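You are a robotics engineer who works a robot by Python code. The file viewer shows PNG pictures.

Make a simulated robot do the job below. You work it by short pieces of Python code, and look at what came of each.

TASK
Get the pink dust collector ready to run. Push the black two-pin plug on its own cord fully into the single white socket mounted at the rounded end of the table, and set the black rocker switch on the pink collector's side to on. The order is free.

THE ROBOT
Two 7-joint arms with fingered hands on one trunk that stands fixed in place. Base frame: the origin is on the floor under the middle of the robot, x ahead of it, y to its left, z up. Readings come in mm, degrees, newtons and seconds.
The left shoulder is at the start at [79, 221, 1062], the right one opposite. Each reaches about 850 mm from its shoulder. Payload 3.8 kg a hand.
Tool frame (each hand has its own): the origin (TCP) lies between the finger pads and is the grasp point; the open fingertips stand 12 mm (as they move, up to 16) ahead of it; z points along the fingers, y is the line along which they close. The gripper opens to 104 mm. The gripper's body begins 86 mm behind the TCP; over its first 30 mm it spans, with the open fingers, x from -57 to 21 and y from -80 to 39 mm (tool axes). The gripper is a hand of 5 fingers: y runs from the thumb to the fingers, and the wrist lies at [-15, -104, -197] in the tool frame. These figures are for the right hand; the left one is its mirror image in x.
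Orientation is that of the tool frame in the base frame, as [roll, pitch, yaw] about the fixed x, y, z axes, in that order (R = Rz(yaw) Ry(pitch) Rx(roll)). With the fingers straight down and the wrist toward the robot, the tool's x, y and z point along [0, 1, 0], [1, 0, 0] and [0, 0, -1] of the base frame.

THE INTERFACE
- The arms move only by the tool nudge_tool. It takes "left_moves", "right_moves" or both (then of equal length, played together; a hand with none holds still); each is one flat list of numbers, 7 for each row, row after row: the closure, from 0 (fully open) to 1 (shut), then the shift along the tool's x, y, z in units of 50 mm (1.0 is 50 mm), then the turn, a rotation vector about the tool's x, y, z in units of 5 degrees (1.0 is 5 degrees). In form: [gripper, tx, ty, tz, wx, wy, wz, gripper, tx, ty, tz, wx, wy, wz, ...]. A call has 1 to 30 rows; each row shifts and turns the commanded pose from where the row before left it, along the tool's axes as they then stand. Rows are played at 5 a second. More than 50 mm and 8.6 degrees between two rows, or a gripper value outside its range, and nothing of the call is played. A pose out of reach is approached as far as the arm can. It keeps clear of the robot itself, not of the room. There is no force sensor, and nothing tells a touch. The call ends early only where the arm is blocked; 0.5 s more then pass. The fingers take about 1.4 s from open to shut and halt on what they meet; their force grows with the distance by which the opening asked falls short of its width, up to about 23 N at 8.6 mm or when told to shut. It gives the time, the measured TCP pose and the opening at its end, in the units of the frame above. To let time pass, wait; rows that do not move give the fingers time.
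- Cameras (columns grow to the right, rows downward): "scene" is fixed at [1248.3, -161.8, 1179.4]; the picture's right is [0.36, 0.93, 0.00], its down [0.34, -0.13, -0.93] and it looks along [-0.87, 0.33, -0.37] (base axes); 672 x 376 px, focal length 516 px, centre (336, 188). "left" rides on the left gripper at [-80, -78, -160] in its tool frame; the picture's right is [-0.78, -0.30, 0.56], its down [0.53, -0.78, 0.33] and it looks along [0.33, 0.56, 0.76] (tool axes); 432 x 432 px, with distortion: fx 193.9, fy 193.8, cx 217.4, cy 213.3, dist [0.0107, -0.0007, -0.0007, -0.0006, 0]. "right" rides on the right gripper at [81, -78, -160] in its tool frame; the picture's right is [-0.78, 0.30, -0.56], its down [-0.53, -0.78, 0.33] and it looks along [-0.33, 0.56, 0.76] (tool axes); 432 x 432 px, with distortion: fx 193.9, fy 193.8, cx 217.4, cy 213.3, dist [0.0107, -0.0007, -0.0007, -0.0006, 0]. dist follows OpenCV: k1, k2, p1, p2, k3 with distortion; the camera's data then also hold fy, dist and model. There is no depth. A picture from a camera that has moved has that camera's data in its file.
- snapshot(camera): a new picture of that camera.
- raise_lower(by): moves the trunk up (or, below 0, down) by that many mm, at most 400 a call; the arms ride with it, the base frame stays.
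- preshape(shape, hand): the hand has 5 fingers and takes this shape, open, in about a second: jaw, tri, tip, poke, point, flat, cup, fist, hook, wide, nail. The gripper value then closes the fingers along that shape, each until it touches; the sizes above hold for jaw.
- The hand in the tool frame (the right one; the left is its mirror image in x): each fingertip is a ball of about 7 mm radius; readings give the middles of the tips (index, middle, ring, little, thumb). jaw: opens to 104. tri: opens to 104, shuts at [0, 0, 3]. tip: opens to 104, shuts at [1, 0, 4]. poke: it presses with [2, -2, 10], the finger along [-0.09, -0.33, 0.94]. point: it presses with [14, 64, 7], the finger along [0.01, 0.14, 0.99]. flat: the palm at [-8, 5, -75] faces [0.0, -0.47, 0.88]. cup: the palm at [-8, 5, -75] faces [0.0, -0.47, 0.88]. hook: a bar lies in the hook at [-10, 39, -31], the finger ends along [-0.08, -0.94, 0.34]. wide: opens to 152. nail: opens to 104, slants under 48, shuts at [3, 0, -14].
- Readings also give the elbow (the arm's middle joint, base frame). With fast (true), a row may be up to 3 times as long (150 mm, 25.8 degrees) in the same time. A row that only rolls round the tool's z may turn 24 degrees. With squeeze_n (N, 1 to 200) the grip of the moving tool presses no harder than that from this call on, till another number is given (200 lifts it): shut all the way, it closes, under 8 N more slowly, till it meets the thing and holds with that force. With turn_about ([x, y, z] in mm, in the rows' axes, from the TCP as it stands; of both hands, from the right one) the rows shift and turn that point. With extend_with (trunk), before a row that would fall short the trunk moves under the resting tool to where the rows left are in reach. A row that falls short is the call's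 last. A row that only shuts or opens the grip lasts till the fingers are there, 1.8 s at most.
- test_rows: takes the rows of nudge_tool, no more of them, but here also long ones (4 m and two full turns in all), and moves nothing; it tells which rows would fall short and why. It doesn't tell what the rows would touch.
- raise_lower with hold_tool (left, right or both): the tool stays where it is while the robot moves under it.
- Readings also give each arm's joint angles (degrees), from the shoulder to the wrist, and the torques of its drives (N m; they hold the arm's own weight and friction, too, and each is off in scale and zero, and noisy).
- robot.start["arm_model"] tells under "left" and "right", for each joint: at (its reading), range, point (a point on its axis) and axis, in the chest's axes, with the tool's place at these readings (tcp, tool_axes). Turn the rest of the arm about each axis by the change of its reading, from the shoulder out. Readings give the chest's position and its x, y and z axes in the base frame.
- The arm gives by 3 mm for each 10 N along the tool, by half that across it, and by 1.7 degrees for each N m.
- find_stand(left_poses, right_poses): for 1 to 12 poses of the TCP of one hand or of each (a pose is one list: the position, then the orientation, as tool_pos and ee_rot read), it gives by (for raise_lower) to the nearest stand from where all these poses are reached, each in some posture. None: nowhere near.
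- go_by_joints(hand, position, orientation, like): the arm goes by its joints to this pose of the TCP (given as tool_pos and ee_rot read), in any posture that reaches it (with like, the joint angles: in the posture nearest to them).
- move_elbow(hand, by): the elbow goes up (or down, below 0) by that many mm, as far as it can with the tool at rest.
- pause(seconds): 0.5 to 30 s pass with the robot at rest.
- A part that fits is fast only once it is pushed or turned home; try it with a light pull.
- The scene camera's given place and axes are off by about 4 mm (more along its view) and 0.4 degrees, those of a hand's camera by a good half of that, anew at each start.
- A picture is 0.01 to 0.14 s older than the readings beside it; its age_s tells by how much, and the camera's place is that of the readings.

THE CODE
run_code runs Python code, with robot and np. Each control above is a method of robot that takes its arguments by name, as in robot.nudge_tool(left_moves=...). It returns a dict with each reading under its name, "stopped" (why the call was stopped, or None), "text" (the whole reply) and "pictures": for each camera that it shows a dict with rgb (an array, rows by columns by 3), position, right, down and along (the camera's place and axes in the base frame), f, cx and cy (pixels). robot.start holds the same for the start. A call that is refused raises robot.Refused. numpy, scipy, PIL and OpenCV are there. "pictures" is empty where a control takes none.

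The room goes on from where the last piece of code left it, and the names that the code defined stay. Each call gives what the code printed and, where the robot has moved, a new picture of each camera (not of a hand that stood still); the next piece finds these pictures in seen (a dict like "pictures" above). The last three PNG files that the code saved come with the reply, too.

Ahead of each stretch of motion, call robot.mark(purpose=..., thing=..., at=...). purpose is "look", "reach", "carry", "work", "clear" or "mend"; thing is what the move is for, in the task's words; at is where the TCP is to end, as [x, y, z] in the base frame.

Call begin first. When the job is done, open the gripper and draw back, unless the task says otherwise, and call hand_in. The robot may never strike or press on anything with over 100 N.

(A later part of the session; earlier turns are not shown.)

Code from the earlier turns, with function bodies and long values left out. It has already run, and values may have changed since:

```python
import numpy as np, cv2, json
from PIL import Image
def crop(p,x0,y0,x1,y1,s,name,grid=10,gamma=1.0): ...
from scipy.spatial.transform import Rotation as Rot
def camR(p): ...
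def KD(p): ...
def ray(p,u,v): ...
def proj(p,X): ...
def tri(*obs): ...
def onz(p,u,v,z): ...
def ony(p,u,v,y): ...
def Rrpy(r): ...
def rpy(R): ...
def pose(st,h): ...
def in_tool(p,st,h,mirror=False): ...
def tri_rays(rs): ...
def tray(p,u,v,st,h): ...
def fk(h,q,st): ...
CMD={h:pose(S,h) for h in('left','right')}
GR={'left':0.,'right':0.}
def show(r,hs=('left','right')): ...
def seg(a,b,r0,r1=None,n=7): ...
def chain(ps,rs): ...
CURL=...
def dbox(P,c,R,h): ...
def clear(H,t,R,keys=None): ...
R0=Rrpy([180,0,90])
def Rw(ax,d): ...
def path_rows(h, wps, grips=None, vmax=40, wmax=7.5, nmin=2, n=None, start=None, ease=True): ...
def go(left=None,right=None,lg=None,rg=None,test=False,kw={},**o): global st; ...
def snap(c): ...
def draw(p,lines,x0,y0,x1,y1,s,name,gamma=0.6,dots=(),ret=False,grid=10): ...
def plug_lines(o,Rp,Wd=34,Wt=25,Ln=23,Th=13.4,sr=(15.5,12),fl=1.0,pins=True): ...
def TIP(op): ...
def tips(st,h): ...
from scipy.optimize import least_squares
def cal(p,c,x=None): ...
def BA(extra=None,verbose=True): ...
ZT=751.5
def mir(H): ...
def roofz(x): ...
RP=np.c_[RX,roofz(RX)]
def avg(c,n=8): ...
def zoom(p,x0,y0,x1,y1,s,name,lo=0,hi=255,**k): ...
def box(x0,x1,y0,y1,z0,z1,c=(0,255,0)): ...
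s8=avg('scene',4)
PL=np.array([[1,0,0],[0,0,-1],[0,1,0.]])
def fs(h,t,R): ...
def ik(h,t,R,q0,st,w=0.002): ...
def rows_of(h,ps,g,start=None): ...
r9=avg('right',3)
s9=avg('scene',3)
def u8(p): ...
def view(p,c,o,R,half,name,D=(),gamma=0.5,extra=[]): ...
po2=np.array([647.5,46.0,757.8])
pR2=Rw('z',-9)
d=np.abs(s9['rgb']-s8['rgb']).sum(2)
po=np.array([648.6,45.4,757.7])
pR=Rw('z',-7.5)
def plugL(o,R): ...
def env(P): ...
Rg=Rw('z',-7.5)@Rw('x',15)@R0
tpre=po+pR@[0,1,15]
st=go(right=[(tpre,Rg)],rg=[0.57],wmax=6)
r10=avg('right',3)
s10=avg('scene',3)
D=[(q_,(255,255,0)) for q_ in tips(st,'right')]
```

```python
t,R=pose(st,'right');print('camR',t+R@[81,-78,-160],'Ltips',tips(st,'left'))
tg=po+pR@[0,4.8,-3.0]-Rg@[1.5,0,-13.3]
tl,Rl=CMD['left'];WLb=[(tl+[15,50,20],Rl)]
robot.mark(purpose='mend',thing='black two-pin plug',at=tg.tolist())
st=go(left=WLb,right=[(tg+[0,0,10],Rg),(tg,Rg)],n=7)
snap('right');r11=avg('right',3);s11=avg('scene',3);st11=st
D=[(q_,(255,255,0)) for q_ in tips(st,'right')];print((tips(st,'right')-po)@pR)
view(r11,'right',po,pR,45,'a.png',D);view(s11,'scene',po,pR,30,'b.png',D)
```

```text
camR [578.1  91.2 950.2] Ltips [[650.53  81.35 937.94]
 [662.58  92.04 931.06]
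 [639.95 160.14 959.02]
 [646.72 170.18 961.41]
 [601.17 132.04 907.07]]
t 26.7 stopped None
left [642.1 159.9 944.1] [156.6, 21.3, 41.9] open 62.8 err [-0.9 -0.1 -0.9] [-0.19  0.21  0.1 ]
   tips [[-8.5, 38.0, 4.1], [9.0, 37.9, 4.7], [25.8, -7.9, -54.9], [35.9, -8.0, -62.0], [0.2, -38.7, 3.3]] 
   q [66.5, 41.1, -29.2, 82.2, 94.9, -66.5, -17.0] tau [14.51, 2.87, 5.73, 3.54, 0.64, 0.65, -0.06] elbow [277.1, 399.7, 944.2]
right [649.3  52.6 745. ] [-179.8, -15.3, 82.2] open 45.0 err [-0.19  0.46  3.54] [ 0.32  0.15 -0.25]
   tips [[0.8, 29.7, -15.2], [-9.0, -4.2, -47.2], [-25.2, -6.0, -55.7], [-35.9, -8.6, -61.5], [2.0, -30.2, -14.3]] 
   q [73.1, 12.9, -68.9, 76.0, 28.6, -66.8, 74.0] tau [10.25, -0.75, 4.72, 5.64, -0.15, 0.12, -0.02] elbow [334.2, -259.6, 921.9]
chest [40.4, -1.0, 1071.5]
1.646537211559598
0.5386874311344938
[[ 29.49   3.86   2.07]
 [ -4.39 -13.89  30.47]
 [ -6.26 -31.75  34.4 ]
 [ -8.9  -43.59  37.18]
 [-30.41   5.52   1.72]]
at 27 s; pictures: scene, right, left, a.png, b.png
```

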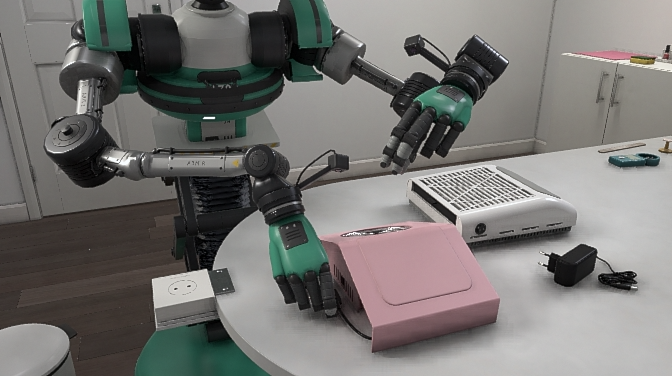

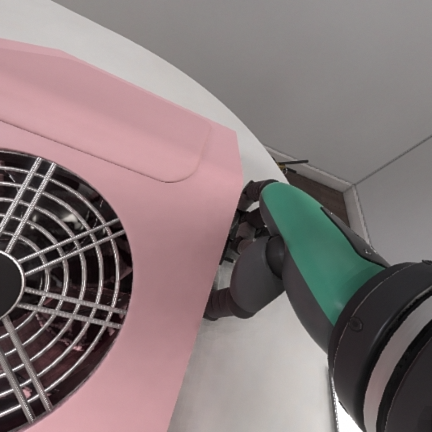

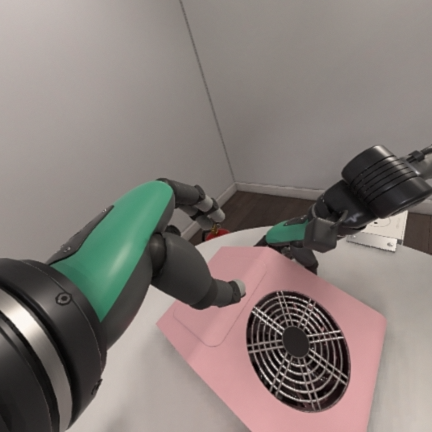

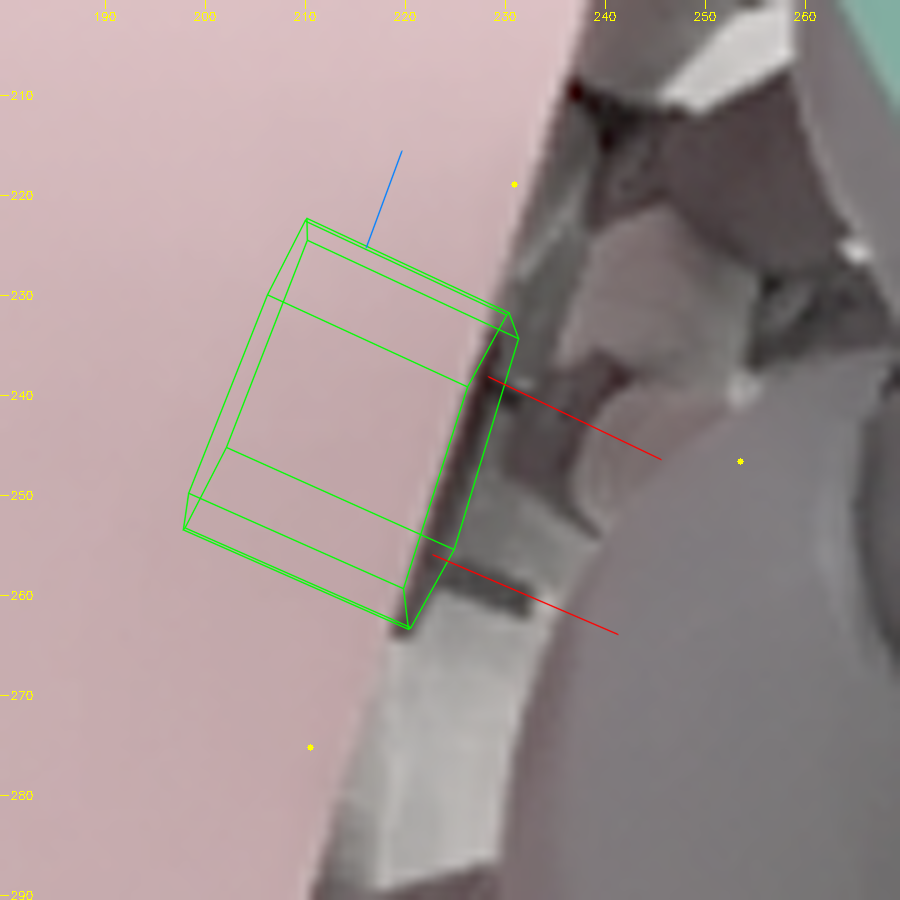

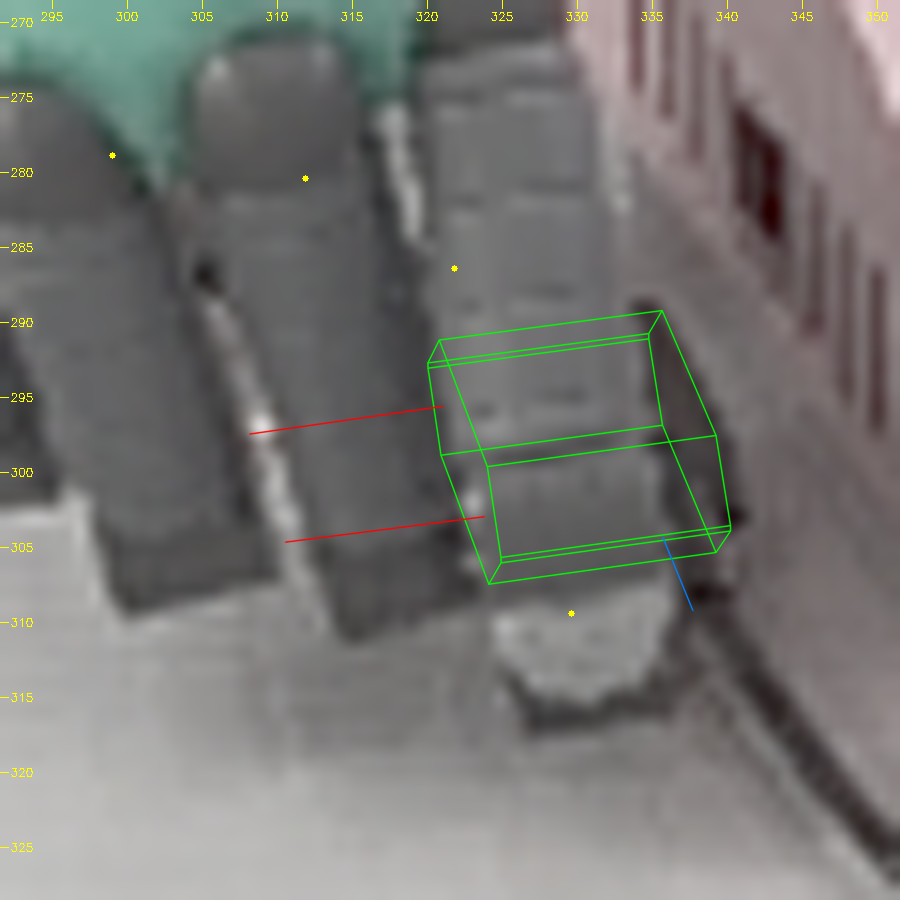

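```python
robot.mark(purpose='mend',thing='black two-pin plug',at=tg.tolist())
st=robot.nudge_tool(right_moves=[1,0,0,0,0,0,0],squeeze_n=6);GR['right']=1.
show(st,['right'])
snap('right');r12=avg('right',3);s12=avg('scene',3);st12=st
D=[(q_,(255,255,0)) for q_ in tips(st,'right')];print((tips(st,'right')-po)@pR)
view(r12,'right',po,pR,45,'a.png',D);view(s12,'scene',po,pR,30,'b.png',D)
```

```text
t 28.2 stopped None
right [649.1  52.5 744.5] [-179.8, -15.3, 82.2] open 30.1 err [-0.39  0.36  3.04] [ 0.32  0.15 -0.25]
   tips [[1.7, 20.8, -14.5], [-9.0, -3.9, -52.8], [-25.4, -6.5, -59.7], [-36.6, -6.8, -65.9], [1.2, -24.1, -15.1]] 
   q [73.1, 12.9, -68.9, 76.1, 28.6, -66.8, 74.0] tau [10.36, -0.08, 5.02, 6.02, -0.29, 0.3, -0.01] elbow [334.2, -259.6, 921.9]
chest [40.6, -1.0, 1071.4]
2.501351597911126
0.5379765301666375
[[ 20.41   4.83   1.16]
 [ -4.27 -15.49  35.37]
 [ -6.93 -33.12  37.7 ]
 [ -7.28 -45.56  40.73]
 [-24.49   4.38   1.76]]
at 28 s; pictures: scene, right, a.png, b.png
```

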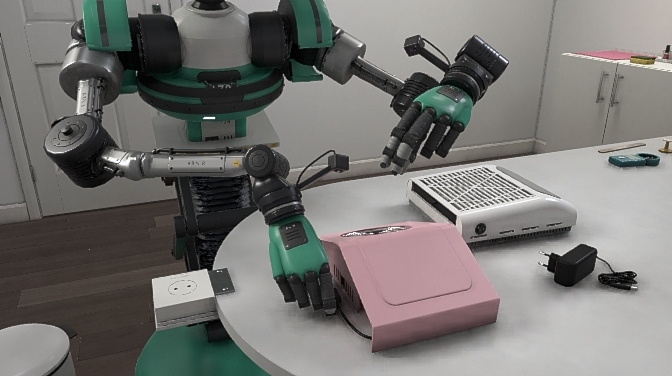

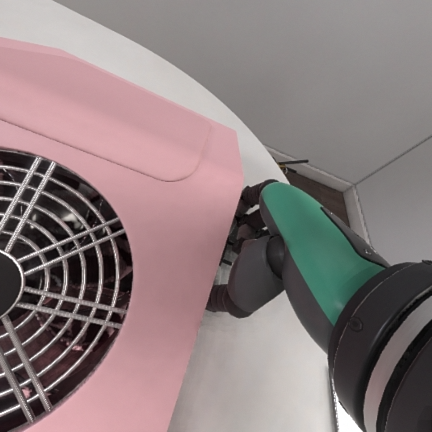

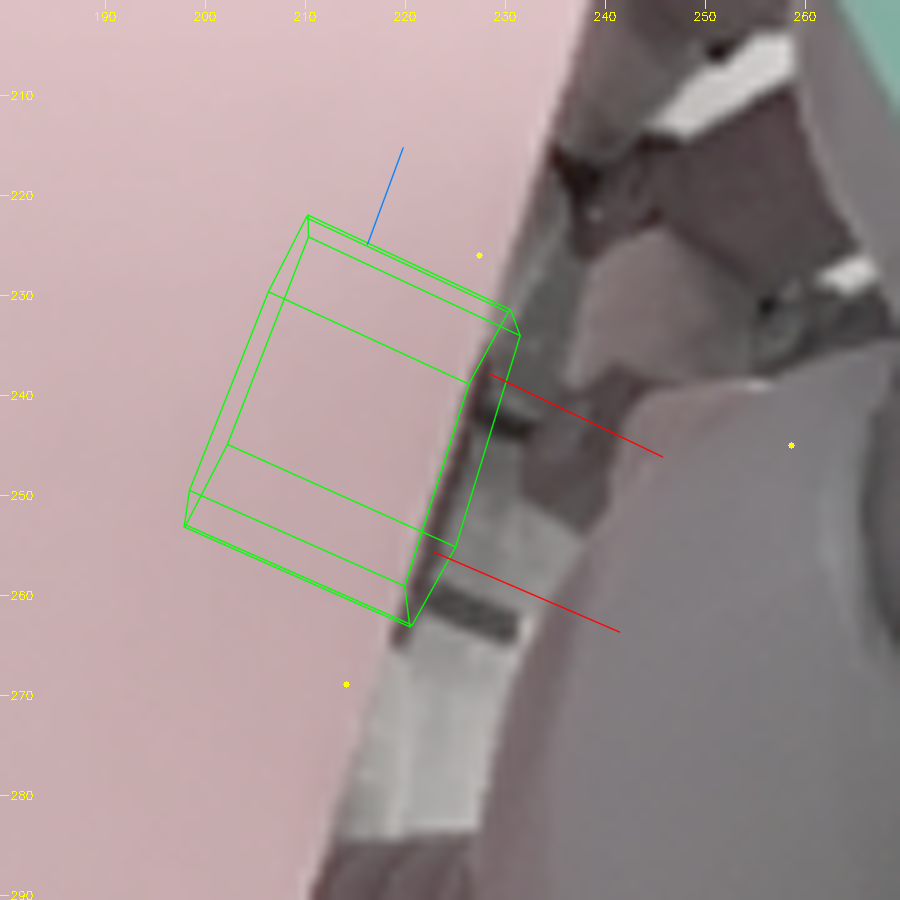

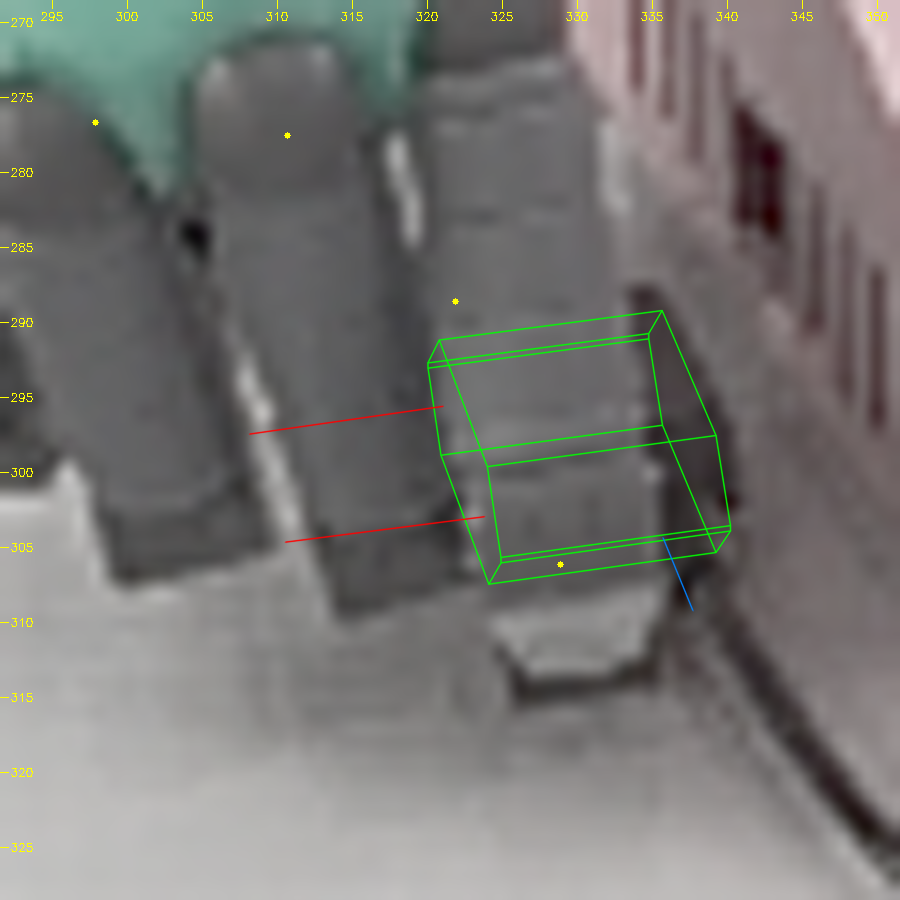

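```python
robot.mark(purpose='carry',thing='black two-pin plug',at=(tg+[0,0,16]).tolist())
st=go(right=[(tg+[0,0,16],Rg)],n=2)
snap('right');r13=avg('right',3);s13=avg('scene',3);st13=st
D=[(q_,(255,255,0)) for q_ in tips(st,'right')];print((tips(st,'right')-po)@pR)
t12,R12=pose(st12,'right');trel=R12.T@(po+pR@[-2.5,0.3,0]-t12);Rrel=R12.T@pR
t,R=pose(st,'right');o=t+R@trel;Rp=R@Rrel
view(r13,'right',o,Rp,45,'a.png',D);view(s13,'scene',o,Rp,30,'b.png',D)
```

```text
t 29.0 stopped None
right [650.6  52.  758.7] [-179.9, -15.3, 82.3] open 30.4 err [ 1.11 -0.14  1.24] [ 0.31  0.06 -0.17]
   tips [[1.7, 20.8, -14.5], [-9.2, -3.3, -54.4], [-25.1, -5.7, -62.0], [-37.0, -7.0, -67.1], [2.9, -24.6, -15.0]] 
   q [74.1, 12.8, -68.0, 76.9, 29.3, -68.5, 73.5] tau [11.91, -1.42, 5.08, 6.45, -0.26, 0.15, 0.01] elbow [334.3, -260.6, 924.0]
chest [40.8, -1.0, 1071.4]
1.6950858732573584
0.5374251788329532
[[ 21.94   4.56  15.4 ]
 [ -2.16 -16.41  51.05]
 [ -4.61 -33.75  54.19]
 [ -5.95 -46.57  55.97]
 [-23.46   5.72  16.27]]
at 29 s; pictures: scene, right, a.png, b.png
```

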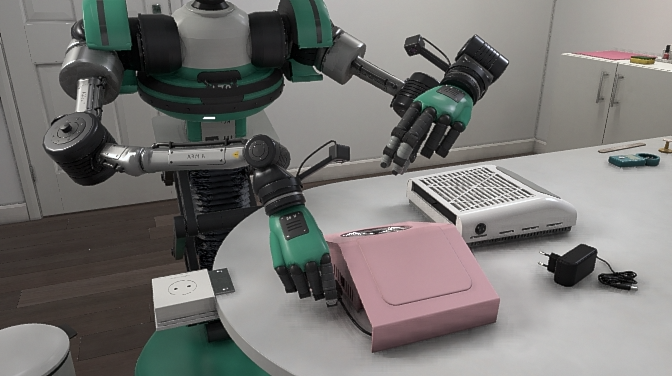

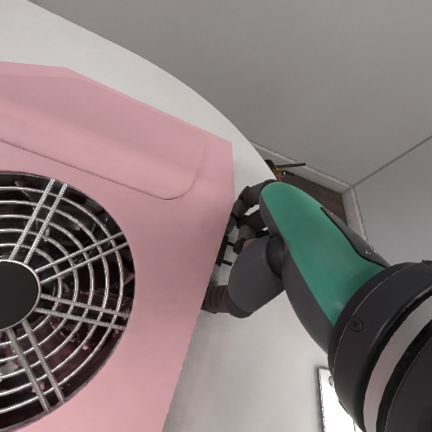

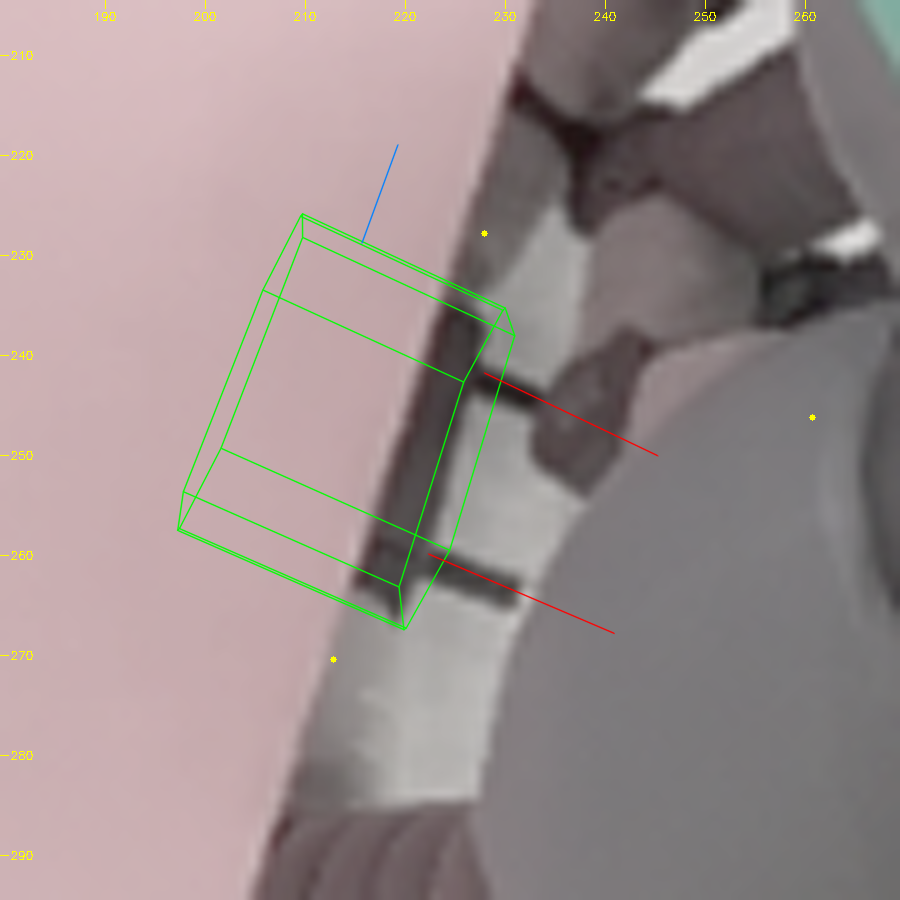

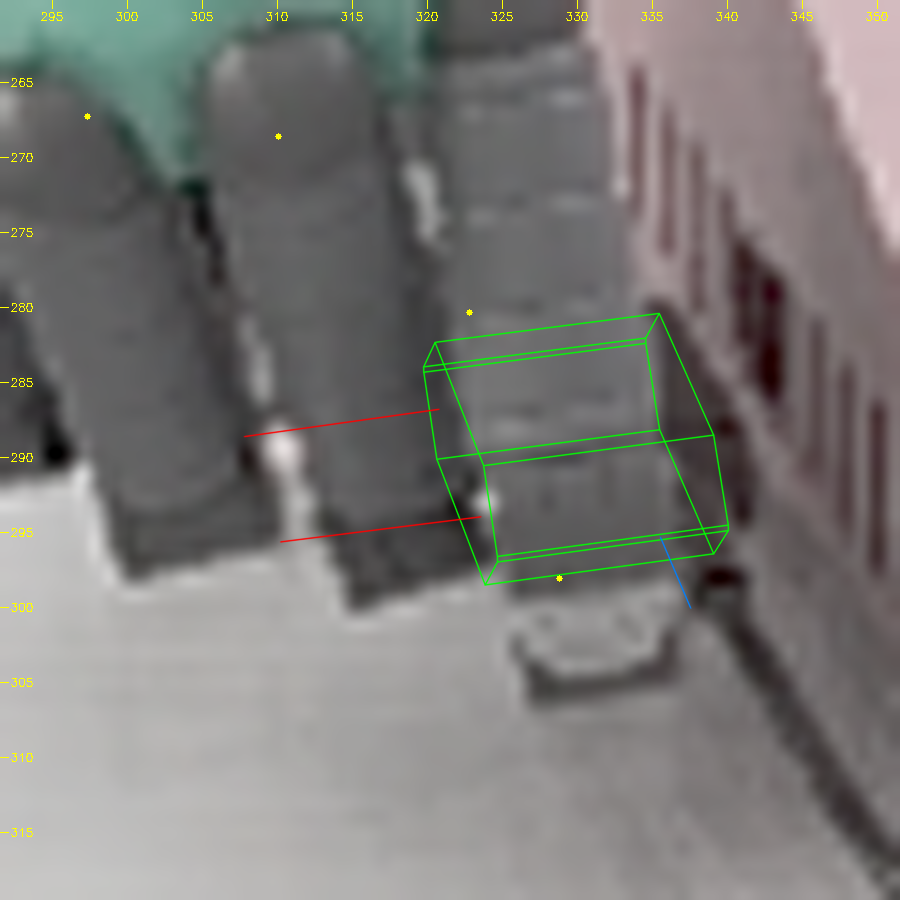

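```python
t,R=pose(st,'right');trel=trel+Rrel@[0.3,0.8,0]
def Rpose(p,Rp): 
    R=Rp@Rrel.T;return (np.array(p,float)-R@trel,R)
ph=np.array([600,-45,808.]);pRh=Rw('z',15)@Rw('x',52)
W1=[Rpose([643,25,777],Rw('z',-5)@Rw('x',5)),Rpose([625,-8,785],Rw('z',2)@Rw('x',22))]
robot.mark(purpose='carry',thing='black two-pin plug',at=W1[-1][0].tolist())
st=go(right=W1,vmax=10,wmax=3.5)
snap('right');r14=avg('right',3);s14=avg('scene',3);l14=avg('left',3);st14=st
t,R=pose(st,'right');o=t+R@trel;Rp=R@Rrel
view(r14,'right',o,Rp,40,'a.png');view(s14,'scene',o+[40,20,-15],None,70,'b.png',extra=plugL(o,Rp));view(l14,'left',o,Rp,30,'c.png')
```

```text
t 31.4 stopped None
right [626.2   4.  777.7] [-179.7, -37.3, 91.7] open 30.4 err [-0.2   1.43  2.69] [ 0.   -0.03  0.04]
   tips [[1.7, 20.8, -14.5], [-9.2, -3.3, -54.4], [-25.1, -5.7, -62.0], [-37.0, -7.0, -67.1], [2.9, -24.6, -15.0]] 
   q [63.7, 32.4, -58.6, 91.3, 49.7, -46.5, 61.1] tau [10.91, 0.88, 5.21, 6.8, 0.01, 0.58, 0.07] elbow [286.2, -355.8, 905.8]
chest [41.0, -1.1, 1071.4]
0.9691394400959591
0.5369220923597519
4.179687533830497
at 31 s; pictures: scene, right, a.png, b.png, c.png
```

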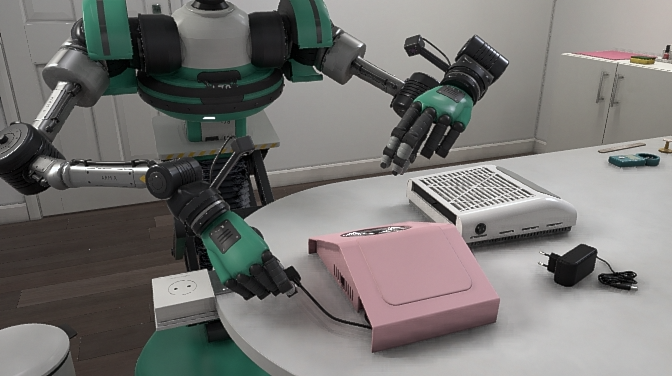

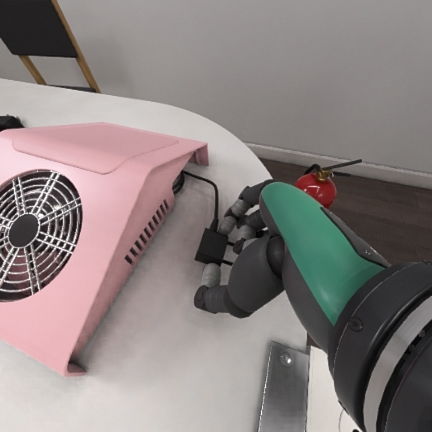

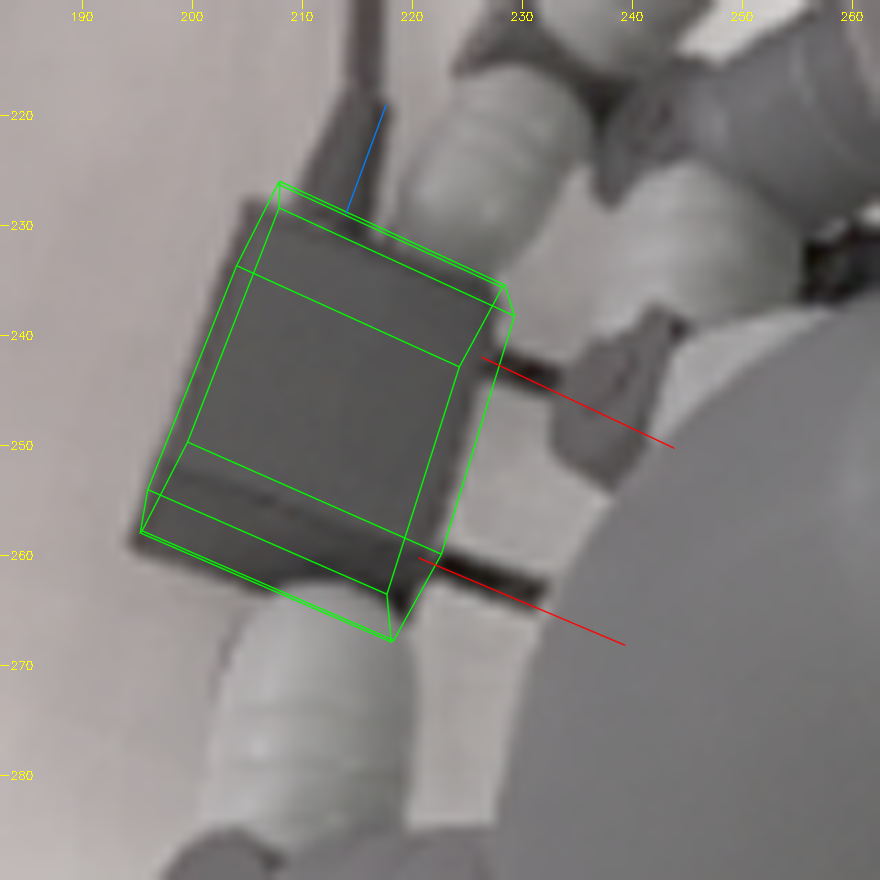

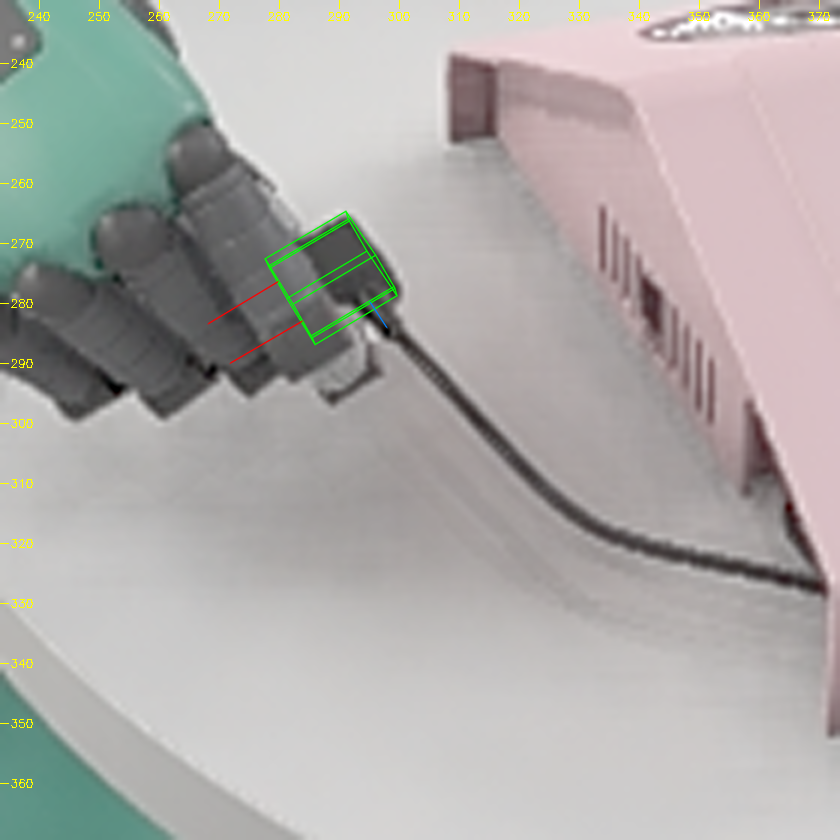

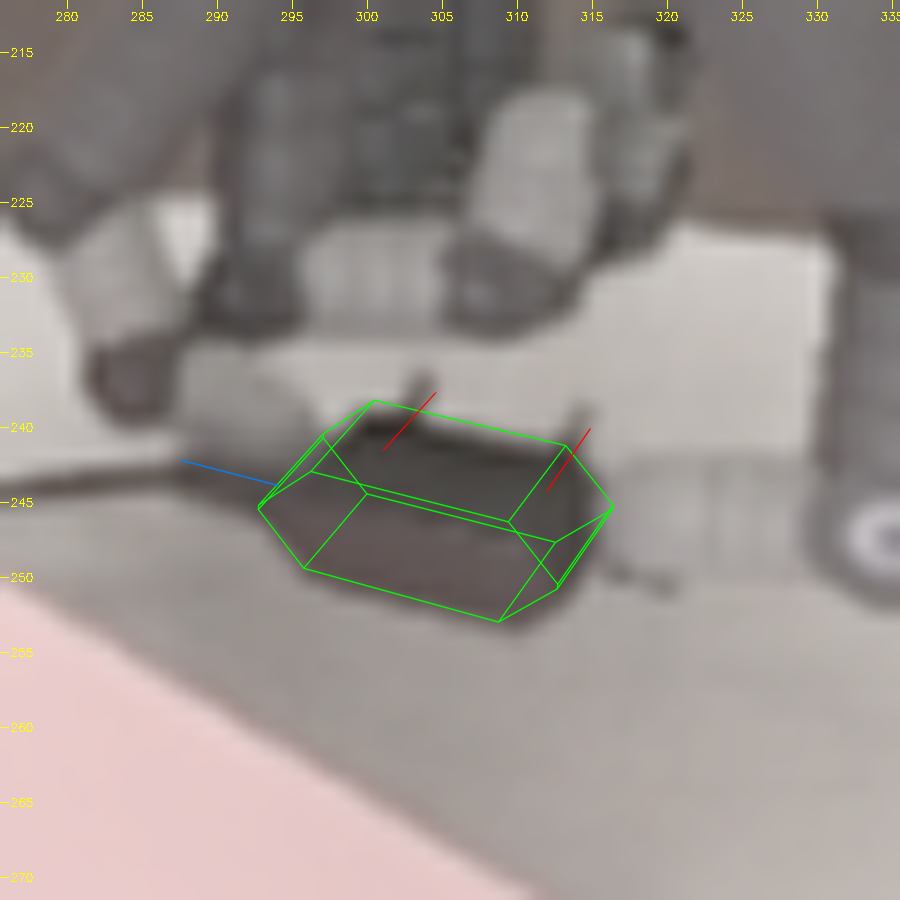

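```python
ph=np.array([608,-35,806.]);pRh=Rw('z',14)@Rw('x',52)
RLh=pRh@PL;tLh=ph-RLh@np.array([0,0,16.5])
def TRI(op):
    H=TIP(op);k=op/104.;l=lambda a,b:np.array(a)*(1-k)+np.array(b)*k
    H['mid']=chain([(-10,35,-85),l((-10,42,-38),(-10,65,-45)),l((-10,24,-12),(-10,66,-14)),l((-9,7,4),(-9,59,4))],[10,10,8.5,7])
    return mir(H)
WL=[(np.array([618,70,900]),Rot.from_matrix(np.array([CMD['left'][1],RLh])).mean([0.35,0.65]).as_matrix()),(tLh-RLh@[0,0,42],RLh)]
WR=[Rpose(ph,pRh)]
rows,pp=path_rows('left',WL,[0.55,0.68],n=12)
for k,(t,R) in enumerate(pp): print(t,clear(TRI(104*(1-rows[7*k])),t,R))
print(clear(TRI(33),tLh,RLh),clear(TIP(40),*WR[0]))
go(left=WL,right=WR,lg=[0.55,0.68],test=True,vmax=22,wmax=3.5)
```

```text
[640.89 152.56 942.12] {'table': (166.9, 'thumb'), 'roof': (83.5, 'thumb'), 'wall': (91.5, 'thumb')}
[637.   138.79 936.25] {'table': (160.3, 'thumb'), 'roof': (77.9, 'thumb'), 'wall': (85.4, 'thumb')}
[633.05 124.7  929.63] {'table': (153.0, 'thumb'), 'roof': (71.8, 'thumb'), 'wall': (78.8, 'thumb')}
[629.06 110.32 922.35] {'table': (145.3, 'thumb'), 'roof': (65.2, 'thumb'), 'wall': (71.7, 'thumb')}
[625.02  95.68 914.5 ] {'table': (137.1, 'thumb'), 'roof': (58.3, 'thumb'), 'wall': (64.2, 'thumb')}
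[620.94  80.78 906.18] {'table': (128.7, 'thumb'), 'roof': (51.2, 'thumb'), 'wall': (56.4, 'thumb')}
[616.81  65.64 897.44] {'table': (120.0, 'thumb'), 'roof': (44.0, 'thumb'), 'wall': (48.6, 'thumb')}
[612.63  50.15 887.74] {'table': (110.7, 'thumb'), 'roof': (36.4, 'thumb'), 'wall': (42.8, 'thumb')}
[608.38  34.28 877.04] {'table': (100.5, 'thumb'), 'roof': (31.6, 'thumb'), 'wall': (43.0, 'thumb')}
[604.08  18.09 865.51] {'table': (89.6, 'thumb'), 'roof': (33.3, 'thumb'), 'wall': (45.5, 'thumb')}
[600.82   5.75 856.43] {'table': (81.0, 'thumb'), 'roof': (35.1, 'thumb'), 'wall': (49.2, 'thumb')}
[599.29  -0.05 852.1 ] {'table': (76.9, 'thumb'), 'roof': (37.2, 'thumb'), 'wall': (51.4, 'thumb')}
{'table': (43.9, 'thumb'), 'roof': (35.1, 'thumb'), 'wall': (44.3, 'palm')} {'table': (22.0, 'curl'), 'roof': (75.4, 'index'), 'wall': (87.7, 'index')}
13 every row is in reach
left fingertips at the last pose, as now bent (base frame): [[598.0, -33.0, 872.0], [616.0, -29.0, 872.0], [614.0, 45.0, 891.0], [623.0, 52.0, 896.0], [592.0, 29.0, 826.0]]
right fingertips at the last pose, as now bent (base frame): [[630.0, -27.0, 811.0], [617.0, -73.0, 817.0], [617.0, -87.0, 805.0], [618.0, -96.0, 796.0], [586.0, -39.0, 812.0]]
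at 31 s; pictures: scene
```

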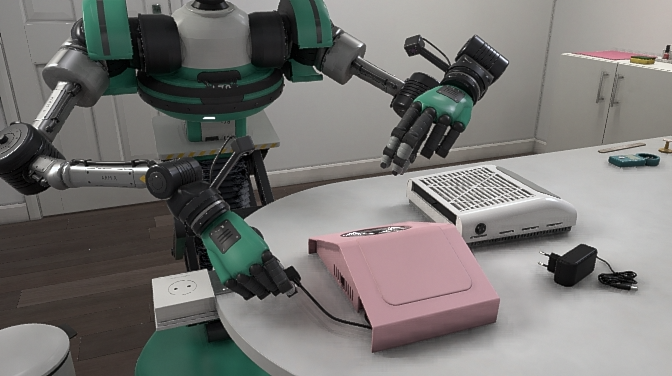

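```python
robot.mark(purpose='carry',thing='black two-pin plug (to the left hand)',at=WR[0][0].tolist())
st=go(left=WL,right=WR,lg=[0.55,0.68],vmax=22,wmax=3.5)
snap('right');r15=avg('right',3);s15=avg('scene',3);l15=avg('left',3);st15=st
t,R=pose(st,'right');o=t+R@trel;Rp=R@Rrel
D=[(q_,(255,255,0)) for q_ in tips(st,'left')[[0,1,4]]]
view(r15,'right',o+Rp@[0,25,0],None,50,'a.png',D,extra=plugL(o,Rp));view(s15,'scene',o+Rp@[0,20,0],None,45,'b.png',D,extra=plugL(o,Rp));view(l15,'left',o,Rp,35,'c.png',D)
```

```text
t 34.6 stopped None
left [600.6   0.5 850.3] [141.9, 0.0, 14.2] open 31.2 err [ 1.31  0.55 -1.8 ] [-0.1  -0.02  0.2 ]
   tips [[-9.2, 24.6, 3.6], [8.8, 23.5, 3.6], [25.8, -7.9, -54.9], [37.2, -8.1, -61.7], [0.4, -25.3, 2.8]] 
   q [53.4, 25.2, -32.2, 84.2, 99.3, -57.6, -58.5] tau [13.71, -0.04, 5.21, 4.95, 0.92, 0.46, -0.12] elbow [269.0, 330.5, 868.7]
right [608.1 -20.5 802.7] [-179.5, -66.9, 103.5] open 29.7 err [1.79 0.39 0.1 ] [-0.36 -0.21 -0.04]
   tips [[1.7, 20.8, -14.5], [-9.1, -3.0, -55.1], [-24.7, -6.0, -63.0], [-36.4, -7.1, -67.7], [1.7, -24.0, -15.6]] 
   q [51.8, 33.4, -43.1, 80.8, 105.9, -41.4, 12.2] tau [10.17, 2.66, 5.16, 8.08, 0.64, 0.34, 0.06] elbow [251.5, -365.0, 874.2]
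chest [40.9, -1.1, 1071.6]
3.2556279783559394
0.5369485775882371
6.237648562010426
at 35 s; pictures: scene, right, left, a.png, b.png, c.png
```

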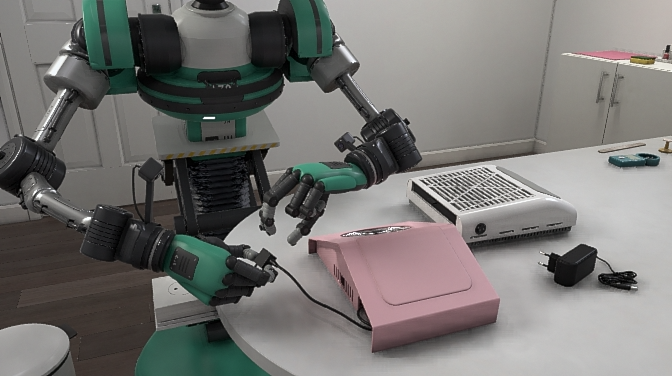

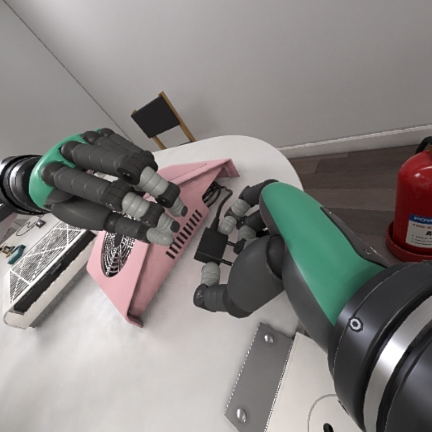

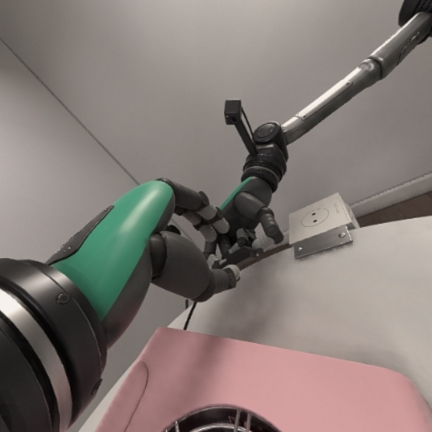

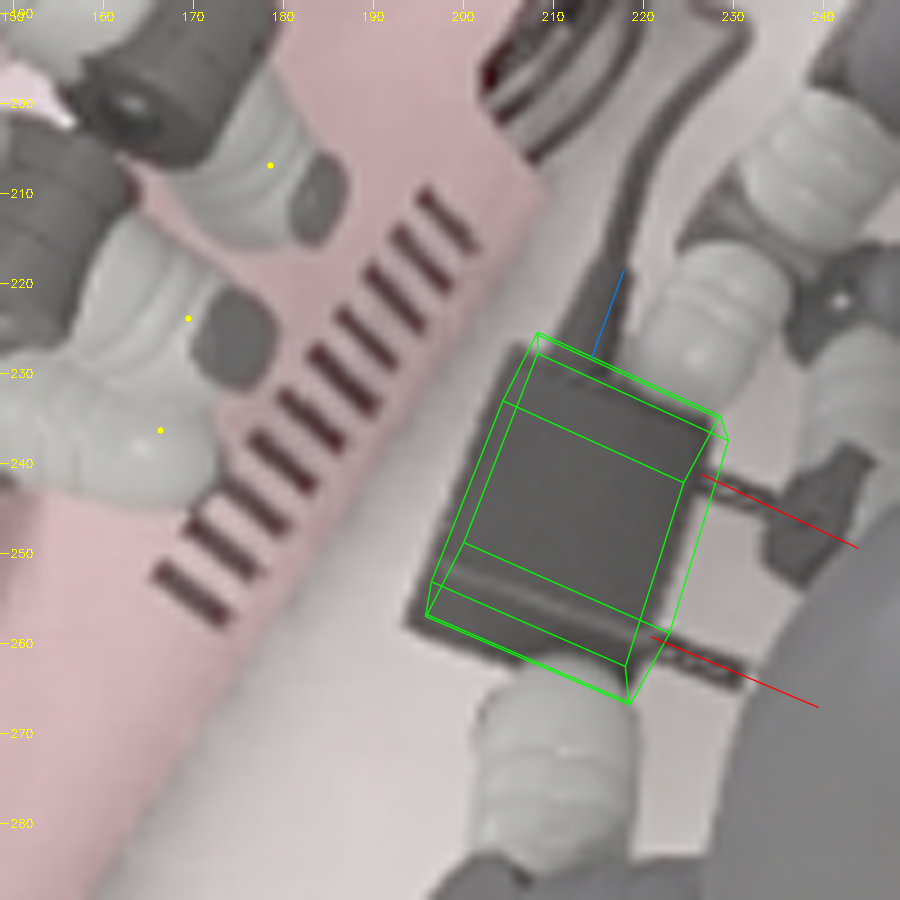

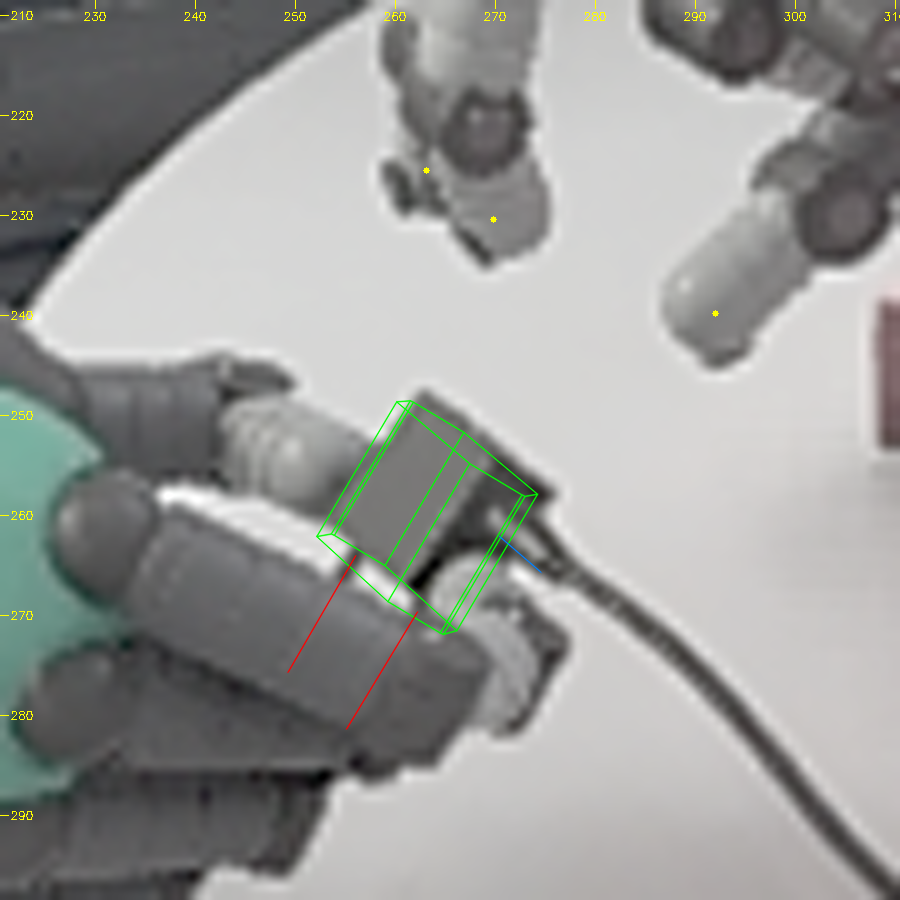

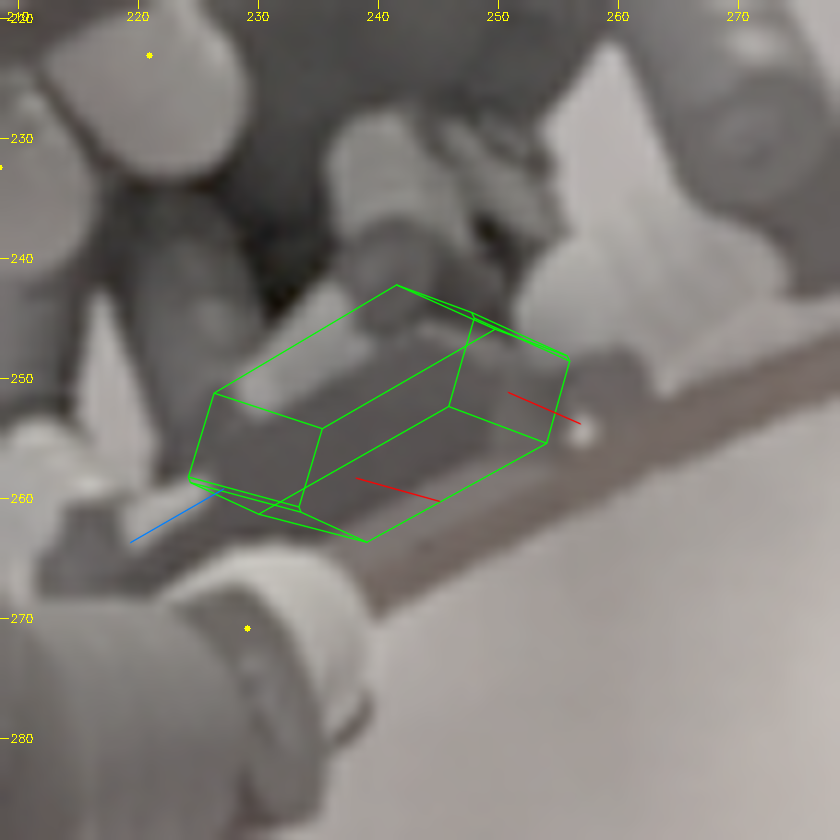

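```python
zoom(r15,188,214,242,272,16,'a.png',lo=0,hi=130,grid=5,gamma=0.7)
zoom(s15,245,242,285,278,24,'b.png',lo=0,hi=130,grid=5,gamma=0.7)
zoom(l15,215,235,268,275,18,'c.png',lo=0,hi=90,grid=5,gamma=0.8)
```

```text
at 35 s; pictures: a.png, b.png, c.png
```

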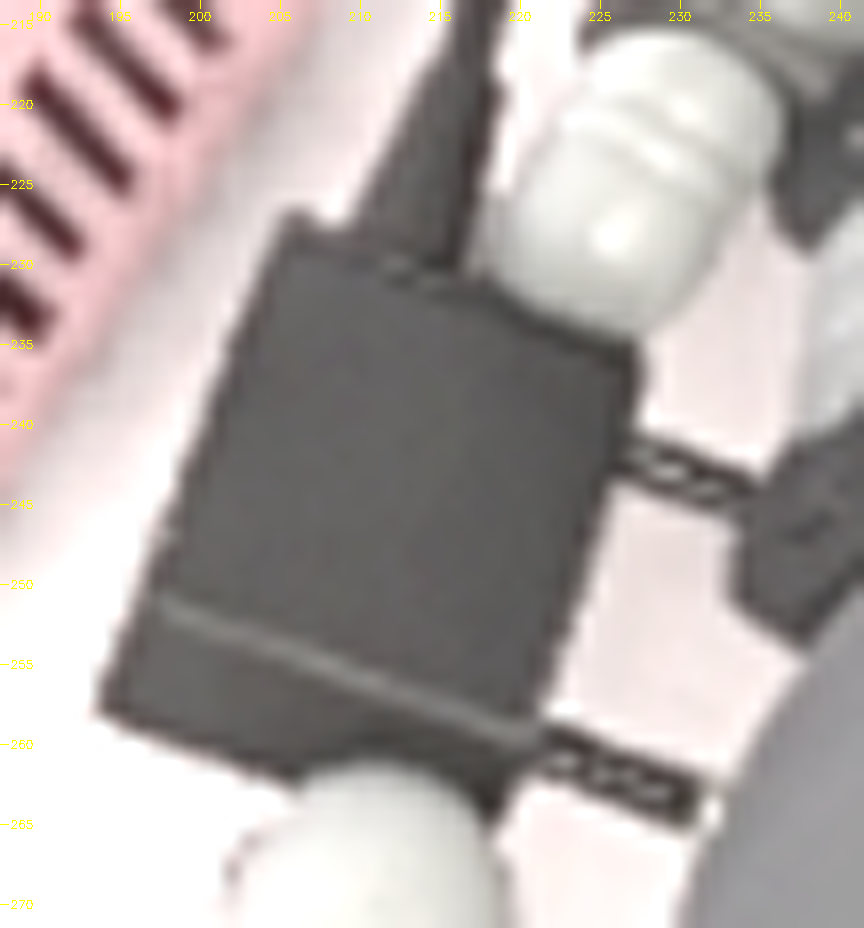

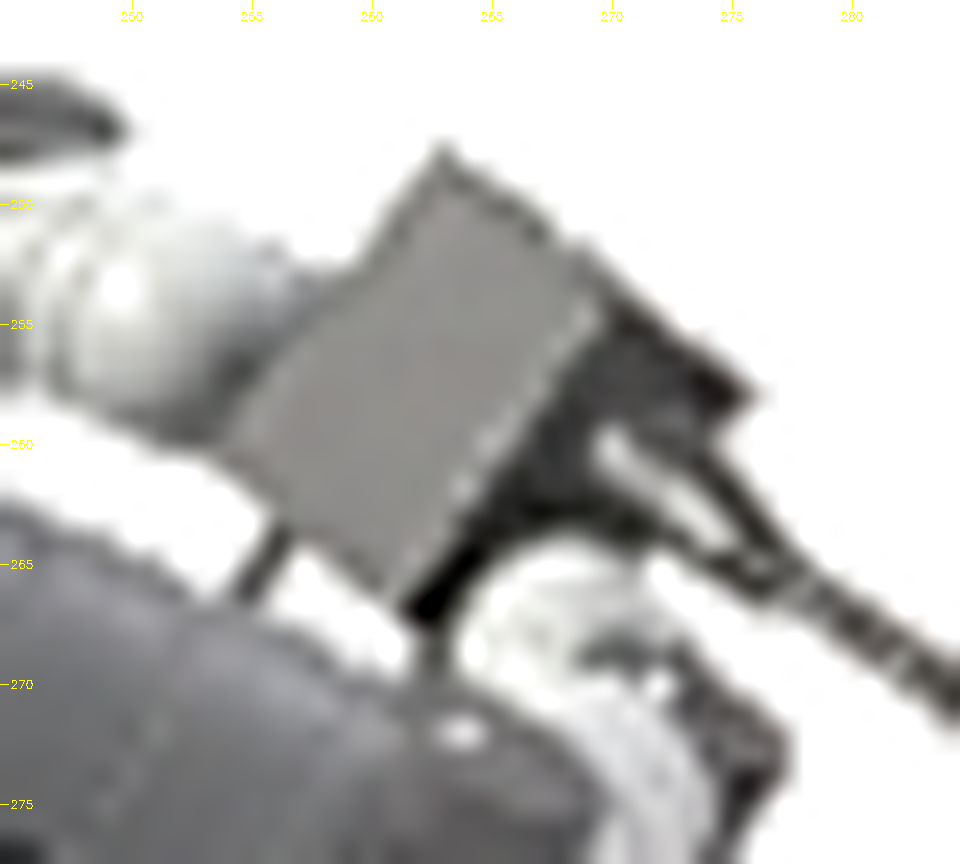

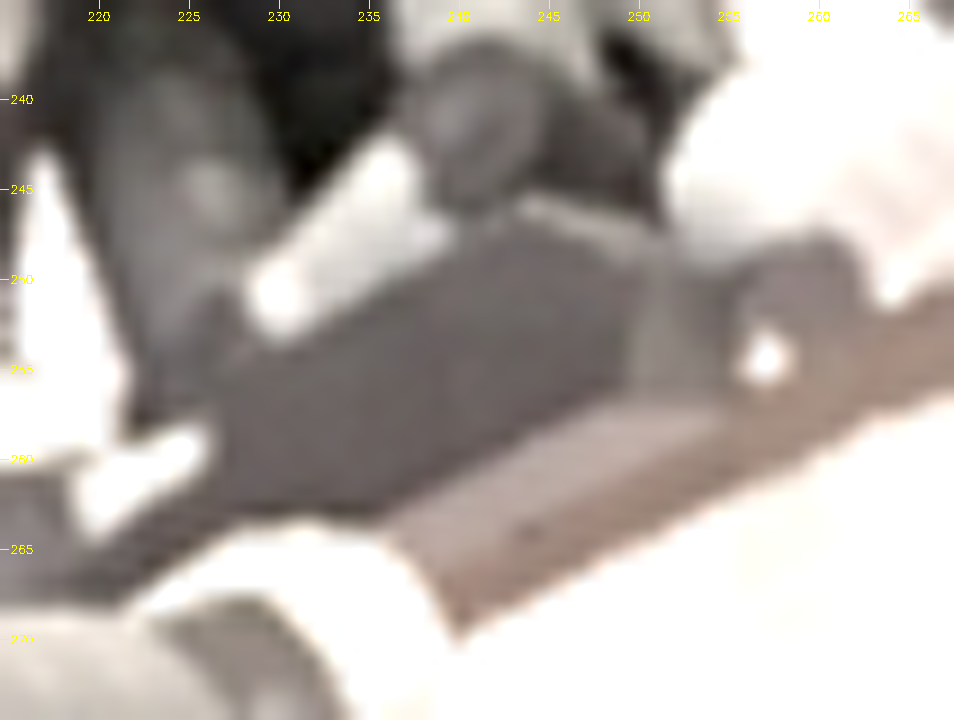

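```python
def P3(k,d):
    W,Wt,Ln,Th=d
    if isinstance(k,tuple): return np.array(k,float)
    s={'+':1,'-':-1}[k[0]];b={'f':0,'b':Ln}[k[1]]
    return np.array({'r':(s*W/2,b,0),'t':(s*Wt/2,b,Th/2),'u':(s*Wt/2,b,-Th/2)}[k[2]],float)
DIM=np.array([33.5,22,23,13.])
def fitplug(obs,o0,Rp0,free=False,sig=0.5,ps=(4,6)):
    def f(x):
        d=DIM+x[6:10] if free else DIM;Rp=Rp0@Rot.from_rotvec(np.radians(x[3:6])).as_matrix();o=o0+x[:3]
        r=[x[:3]/ps[0],x[3:6]/ps[1],x[6:10]/2]
        for i,(q,ob) in enumerate(obs):
            e=x[10+2*i:12+2*i];r.append(e/0.6)
            for k,uv in ob: r.append((proj(q,o+Rp@P3(k,d))[0]+e-uv)/sig)
        return np.concatenate(r)
    s=least_squares(f,np.zeros(10+2*len(obs)),loss='soft_l1',f_scale=1.5);x=s.x
    print('d',x[:3],'rot',x[3:6],'dim',DIM+x[6:10],'img off',x[10:],'res',np.round(s.fun[10:]*sig,1))
    return o0+x[:3],Rp0@Rot.from_rotvec(np.radians(x[3:6])).as_matrix(),DIM+x[6:10]
obs=[(cal(r15,'right'),[('-br',(193.3,258)),('+br',(205.5,226.3)),('+fr',(228,235.3)),('-fr',(218.7,266)),('-bt',(196.8,251)),('-ft',(221,260)),((-9.5,-10,0),(231.2,263.7))]),
(cal(s15,'scene'),[('-bt',(263,247.3)),('+bt',(269.8,254)),('+ft',(260.8,266.7)),('-ft',(253.3,260.3)),('+bu',(276,258))]),
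(cal(l15,'left'),[('-bt',(243.5,245.7)),('-br',(249.6,249)),('-bu',(249.3,256.5)),('+bt',(227,254.7)),('-fu',(255,257)),((-9.3,-18,0),(257,254.3))])]
oh,Rh,DIM=fitplug(obs,o,Rp,free=True)
def plugL(o,R): return plug_lines(o,R,Wd=DIM[0],Wt=DIM[1],Ln=DIM[2],Th=DIM[3],fl=0.2)
print(oh,rpy(Rh));print('L tips in plug',(tips(st,'left')-oh)@Rh);print('R tips in plug',(tips(st,'right')-oh)@Rh)
for q,uvs in [((cal(r15,'right'),cal(s15,'scene'),cal(l15,'left')),[(164.5,237.5),(292.3,239.3),(230.5,272)]),((cal(r15,'right'),cal(s15,'scene'),cal(l15,'left')),[(177.5,209),(270,229.7),(209,234)]),((cal(r15,'right'),cal(l15,'left')),[(169.5,224),(222,226)])]:
    X_,e=tri(*[(a,*b) for a,b in zip(q,uvs)]);print((X_-oh)@Rh,e)
view(r15,'right',oh,Rh,35,'a.png');view(s15,'scene',oh,Rh,25,'b.png');view(l15,'left',oh,Rh,30,'c.png')
```

```text
d [-0.49  1.05 -0.55] rot [-7.32 -2.32  0.94] dim [32.67 23.28 23.06 12.74] img off [ 0.32 -0.26 -0.01 -0.84  0.32  0.71] res [ 0.3 -0.2  0.7 -0.2  0.3  0.6 -0.2 -0.2 -0.5  0.7 -0.2 -0.1  0.2 -0.1 -0.6 -0.3 -0.  -0.7 -0.2  0.2  0.5 -0.5 -0.5  0.6 -0.2  0.6  0.4 -0.3  0.3  0.6  0.3
  0.   0.1  0.1 -0.9 -0.2 -0.1 -0.1  0.6  0.2 -0.4 -0.4]
[609.28 -33.53 805.64] [44.3  -2.37 12.87]
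L tips in plug [[ -7.22  49.6   31.74]
 [ 10.71  49.52  29.83]
 [ 27.38 111.47   5.7 ]
 [ 38.89 118.09   5.88]
 [  0.2   56.91 -18.  ]]
R tips in plug [[ 22.97   2.8    1.87]
 [  0.26 -22.37  36.25]
 [ -2.99 -39.76  37.68]
 [ -4.32 -52.34  37.58]
 [-21.74   3.17   4.92]]
[ -1.28  58.03 -19.32] [[0.2, 0.2], [0.3, -0.0], [-0.1, -0.4]]
[ 9.56 50.23 28.36] [[-0.3, -0.4], [0.5, 0.6], [0.4, -0.9]]
[-6.53 49.8  28.6 ] [[0.1, 0.8], [-0.6, -0.1]]
at 35 s; pictures: a.png, b.png, c.png
```

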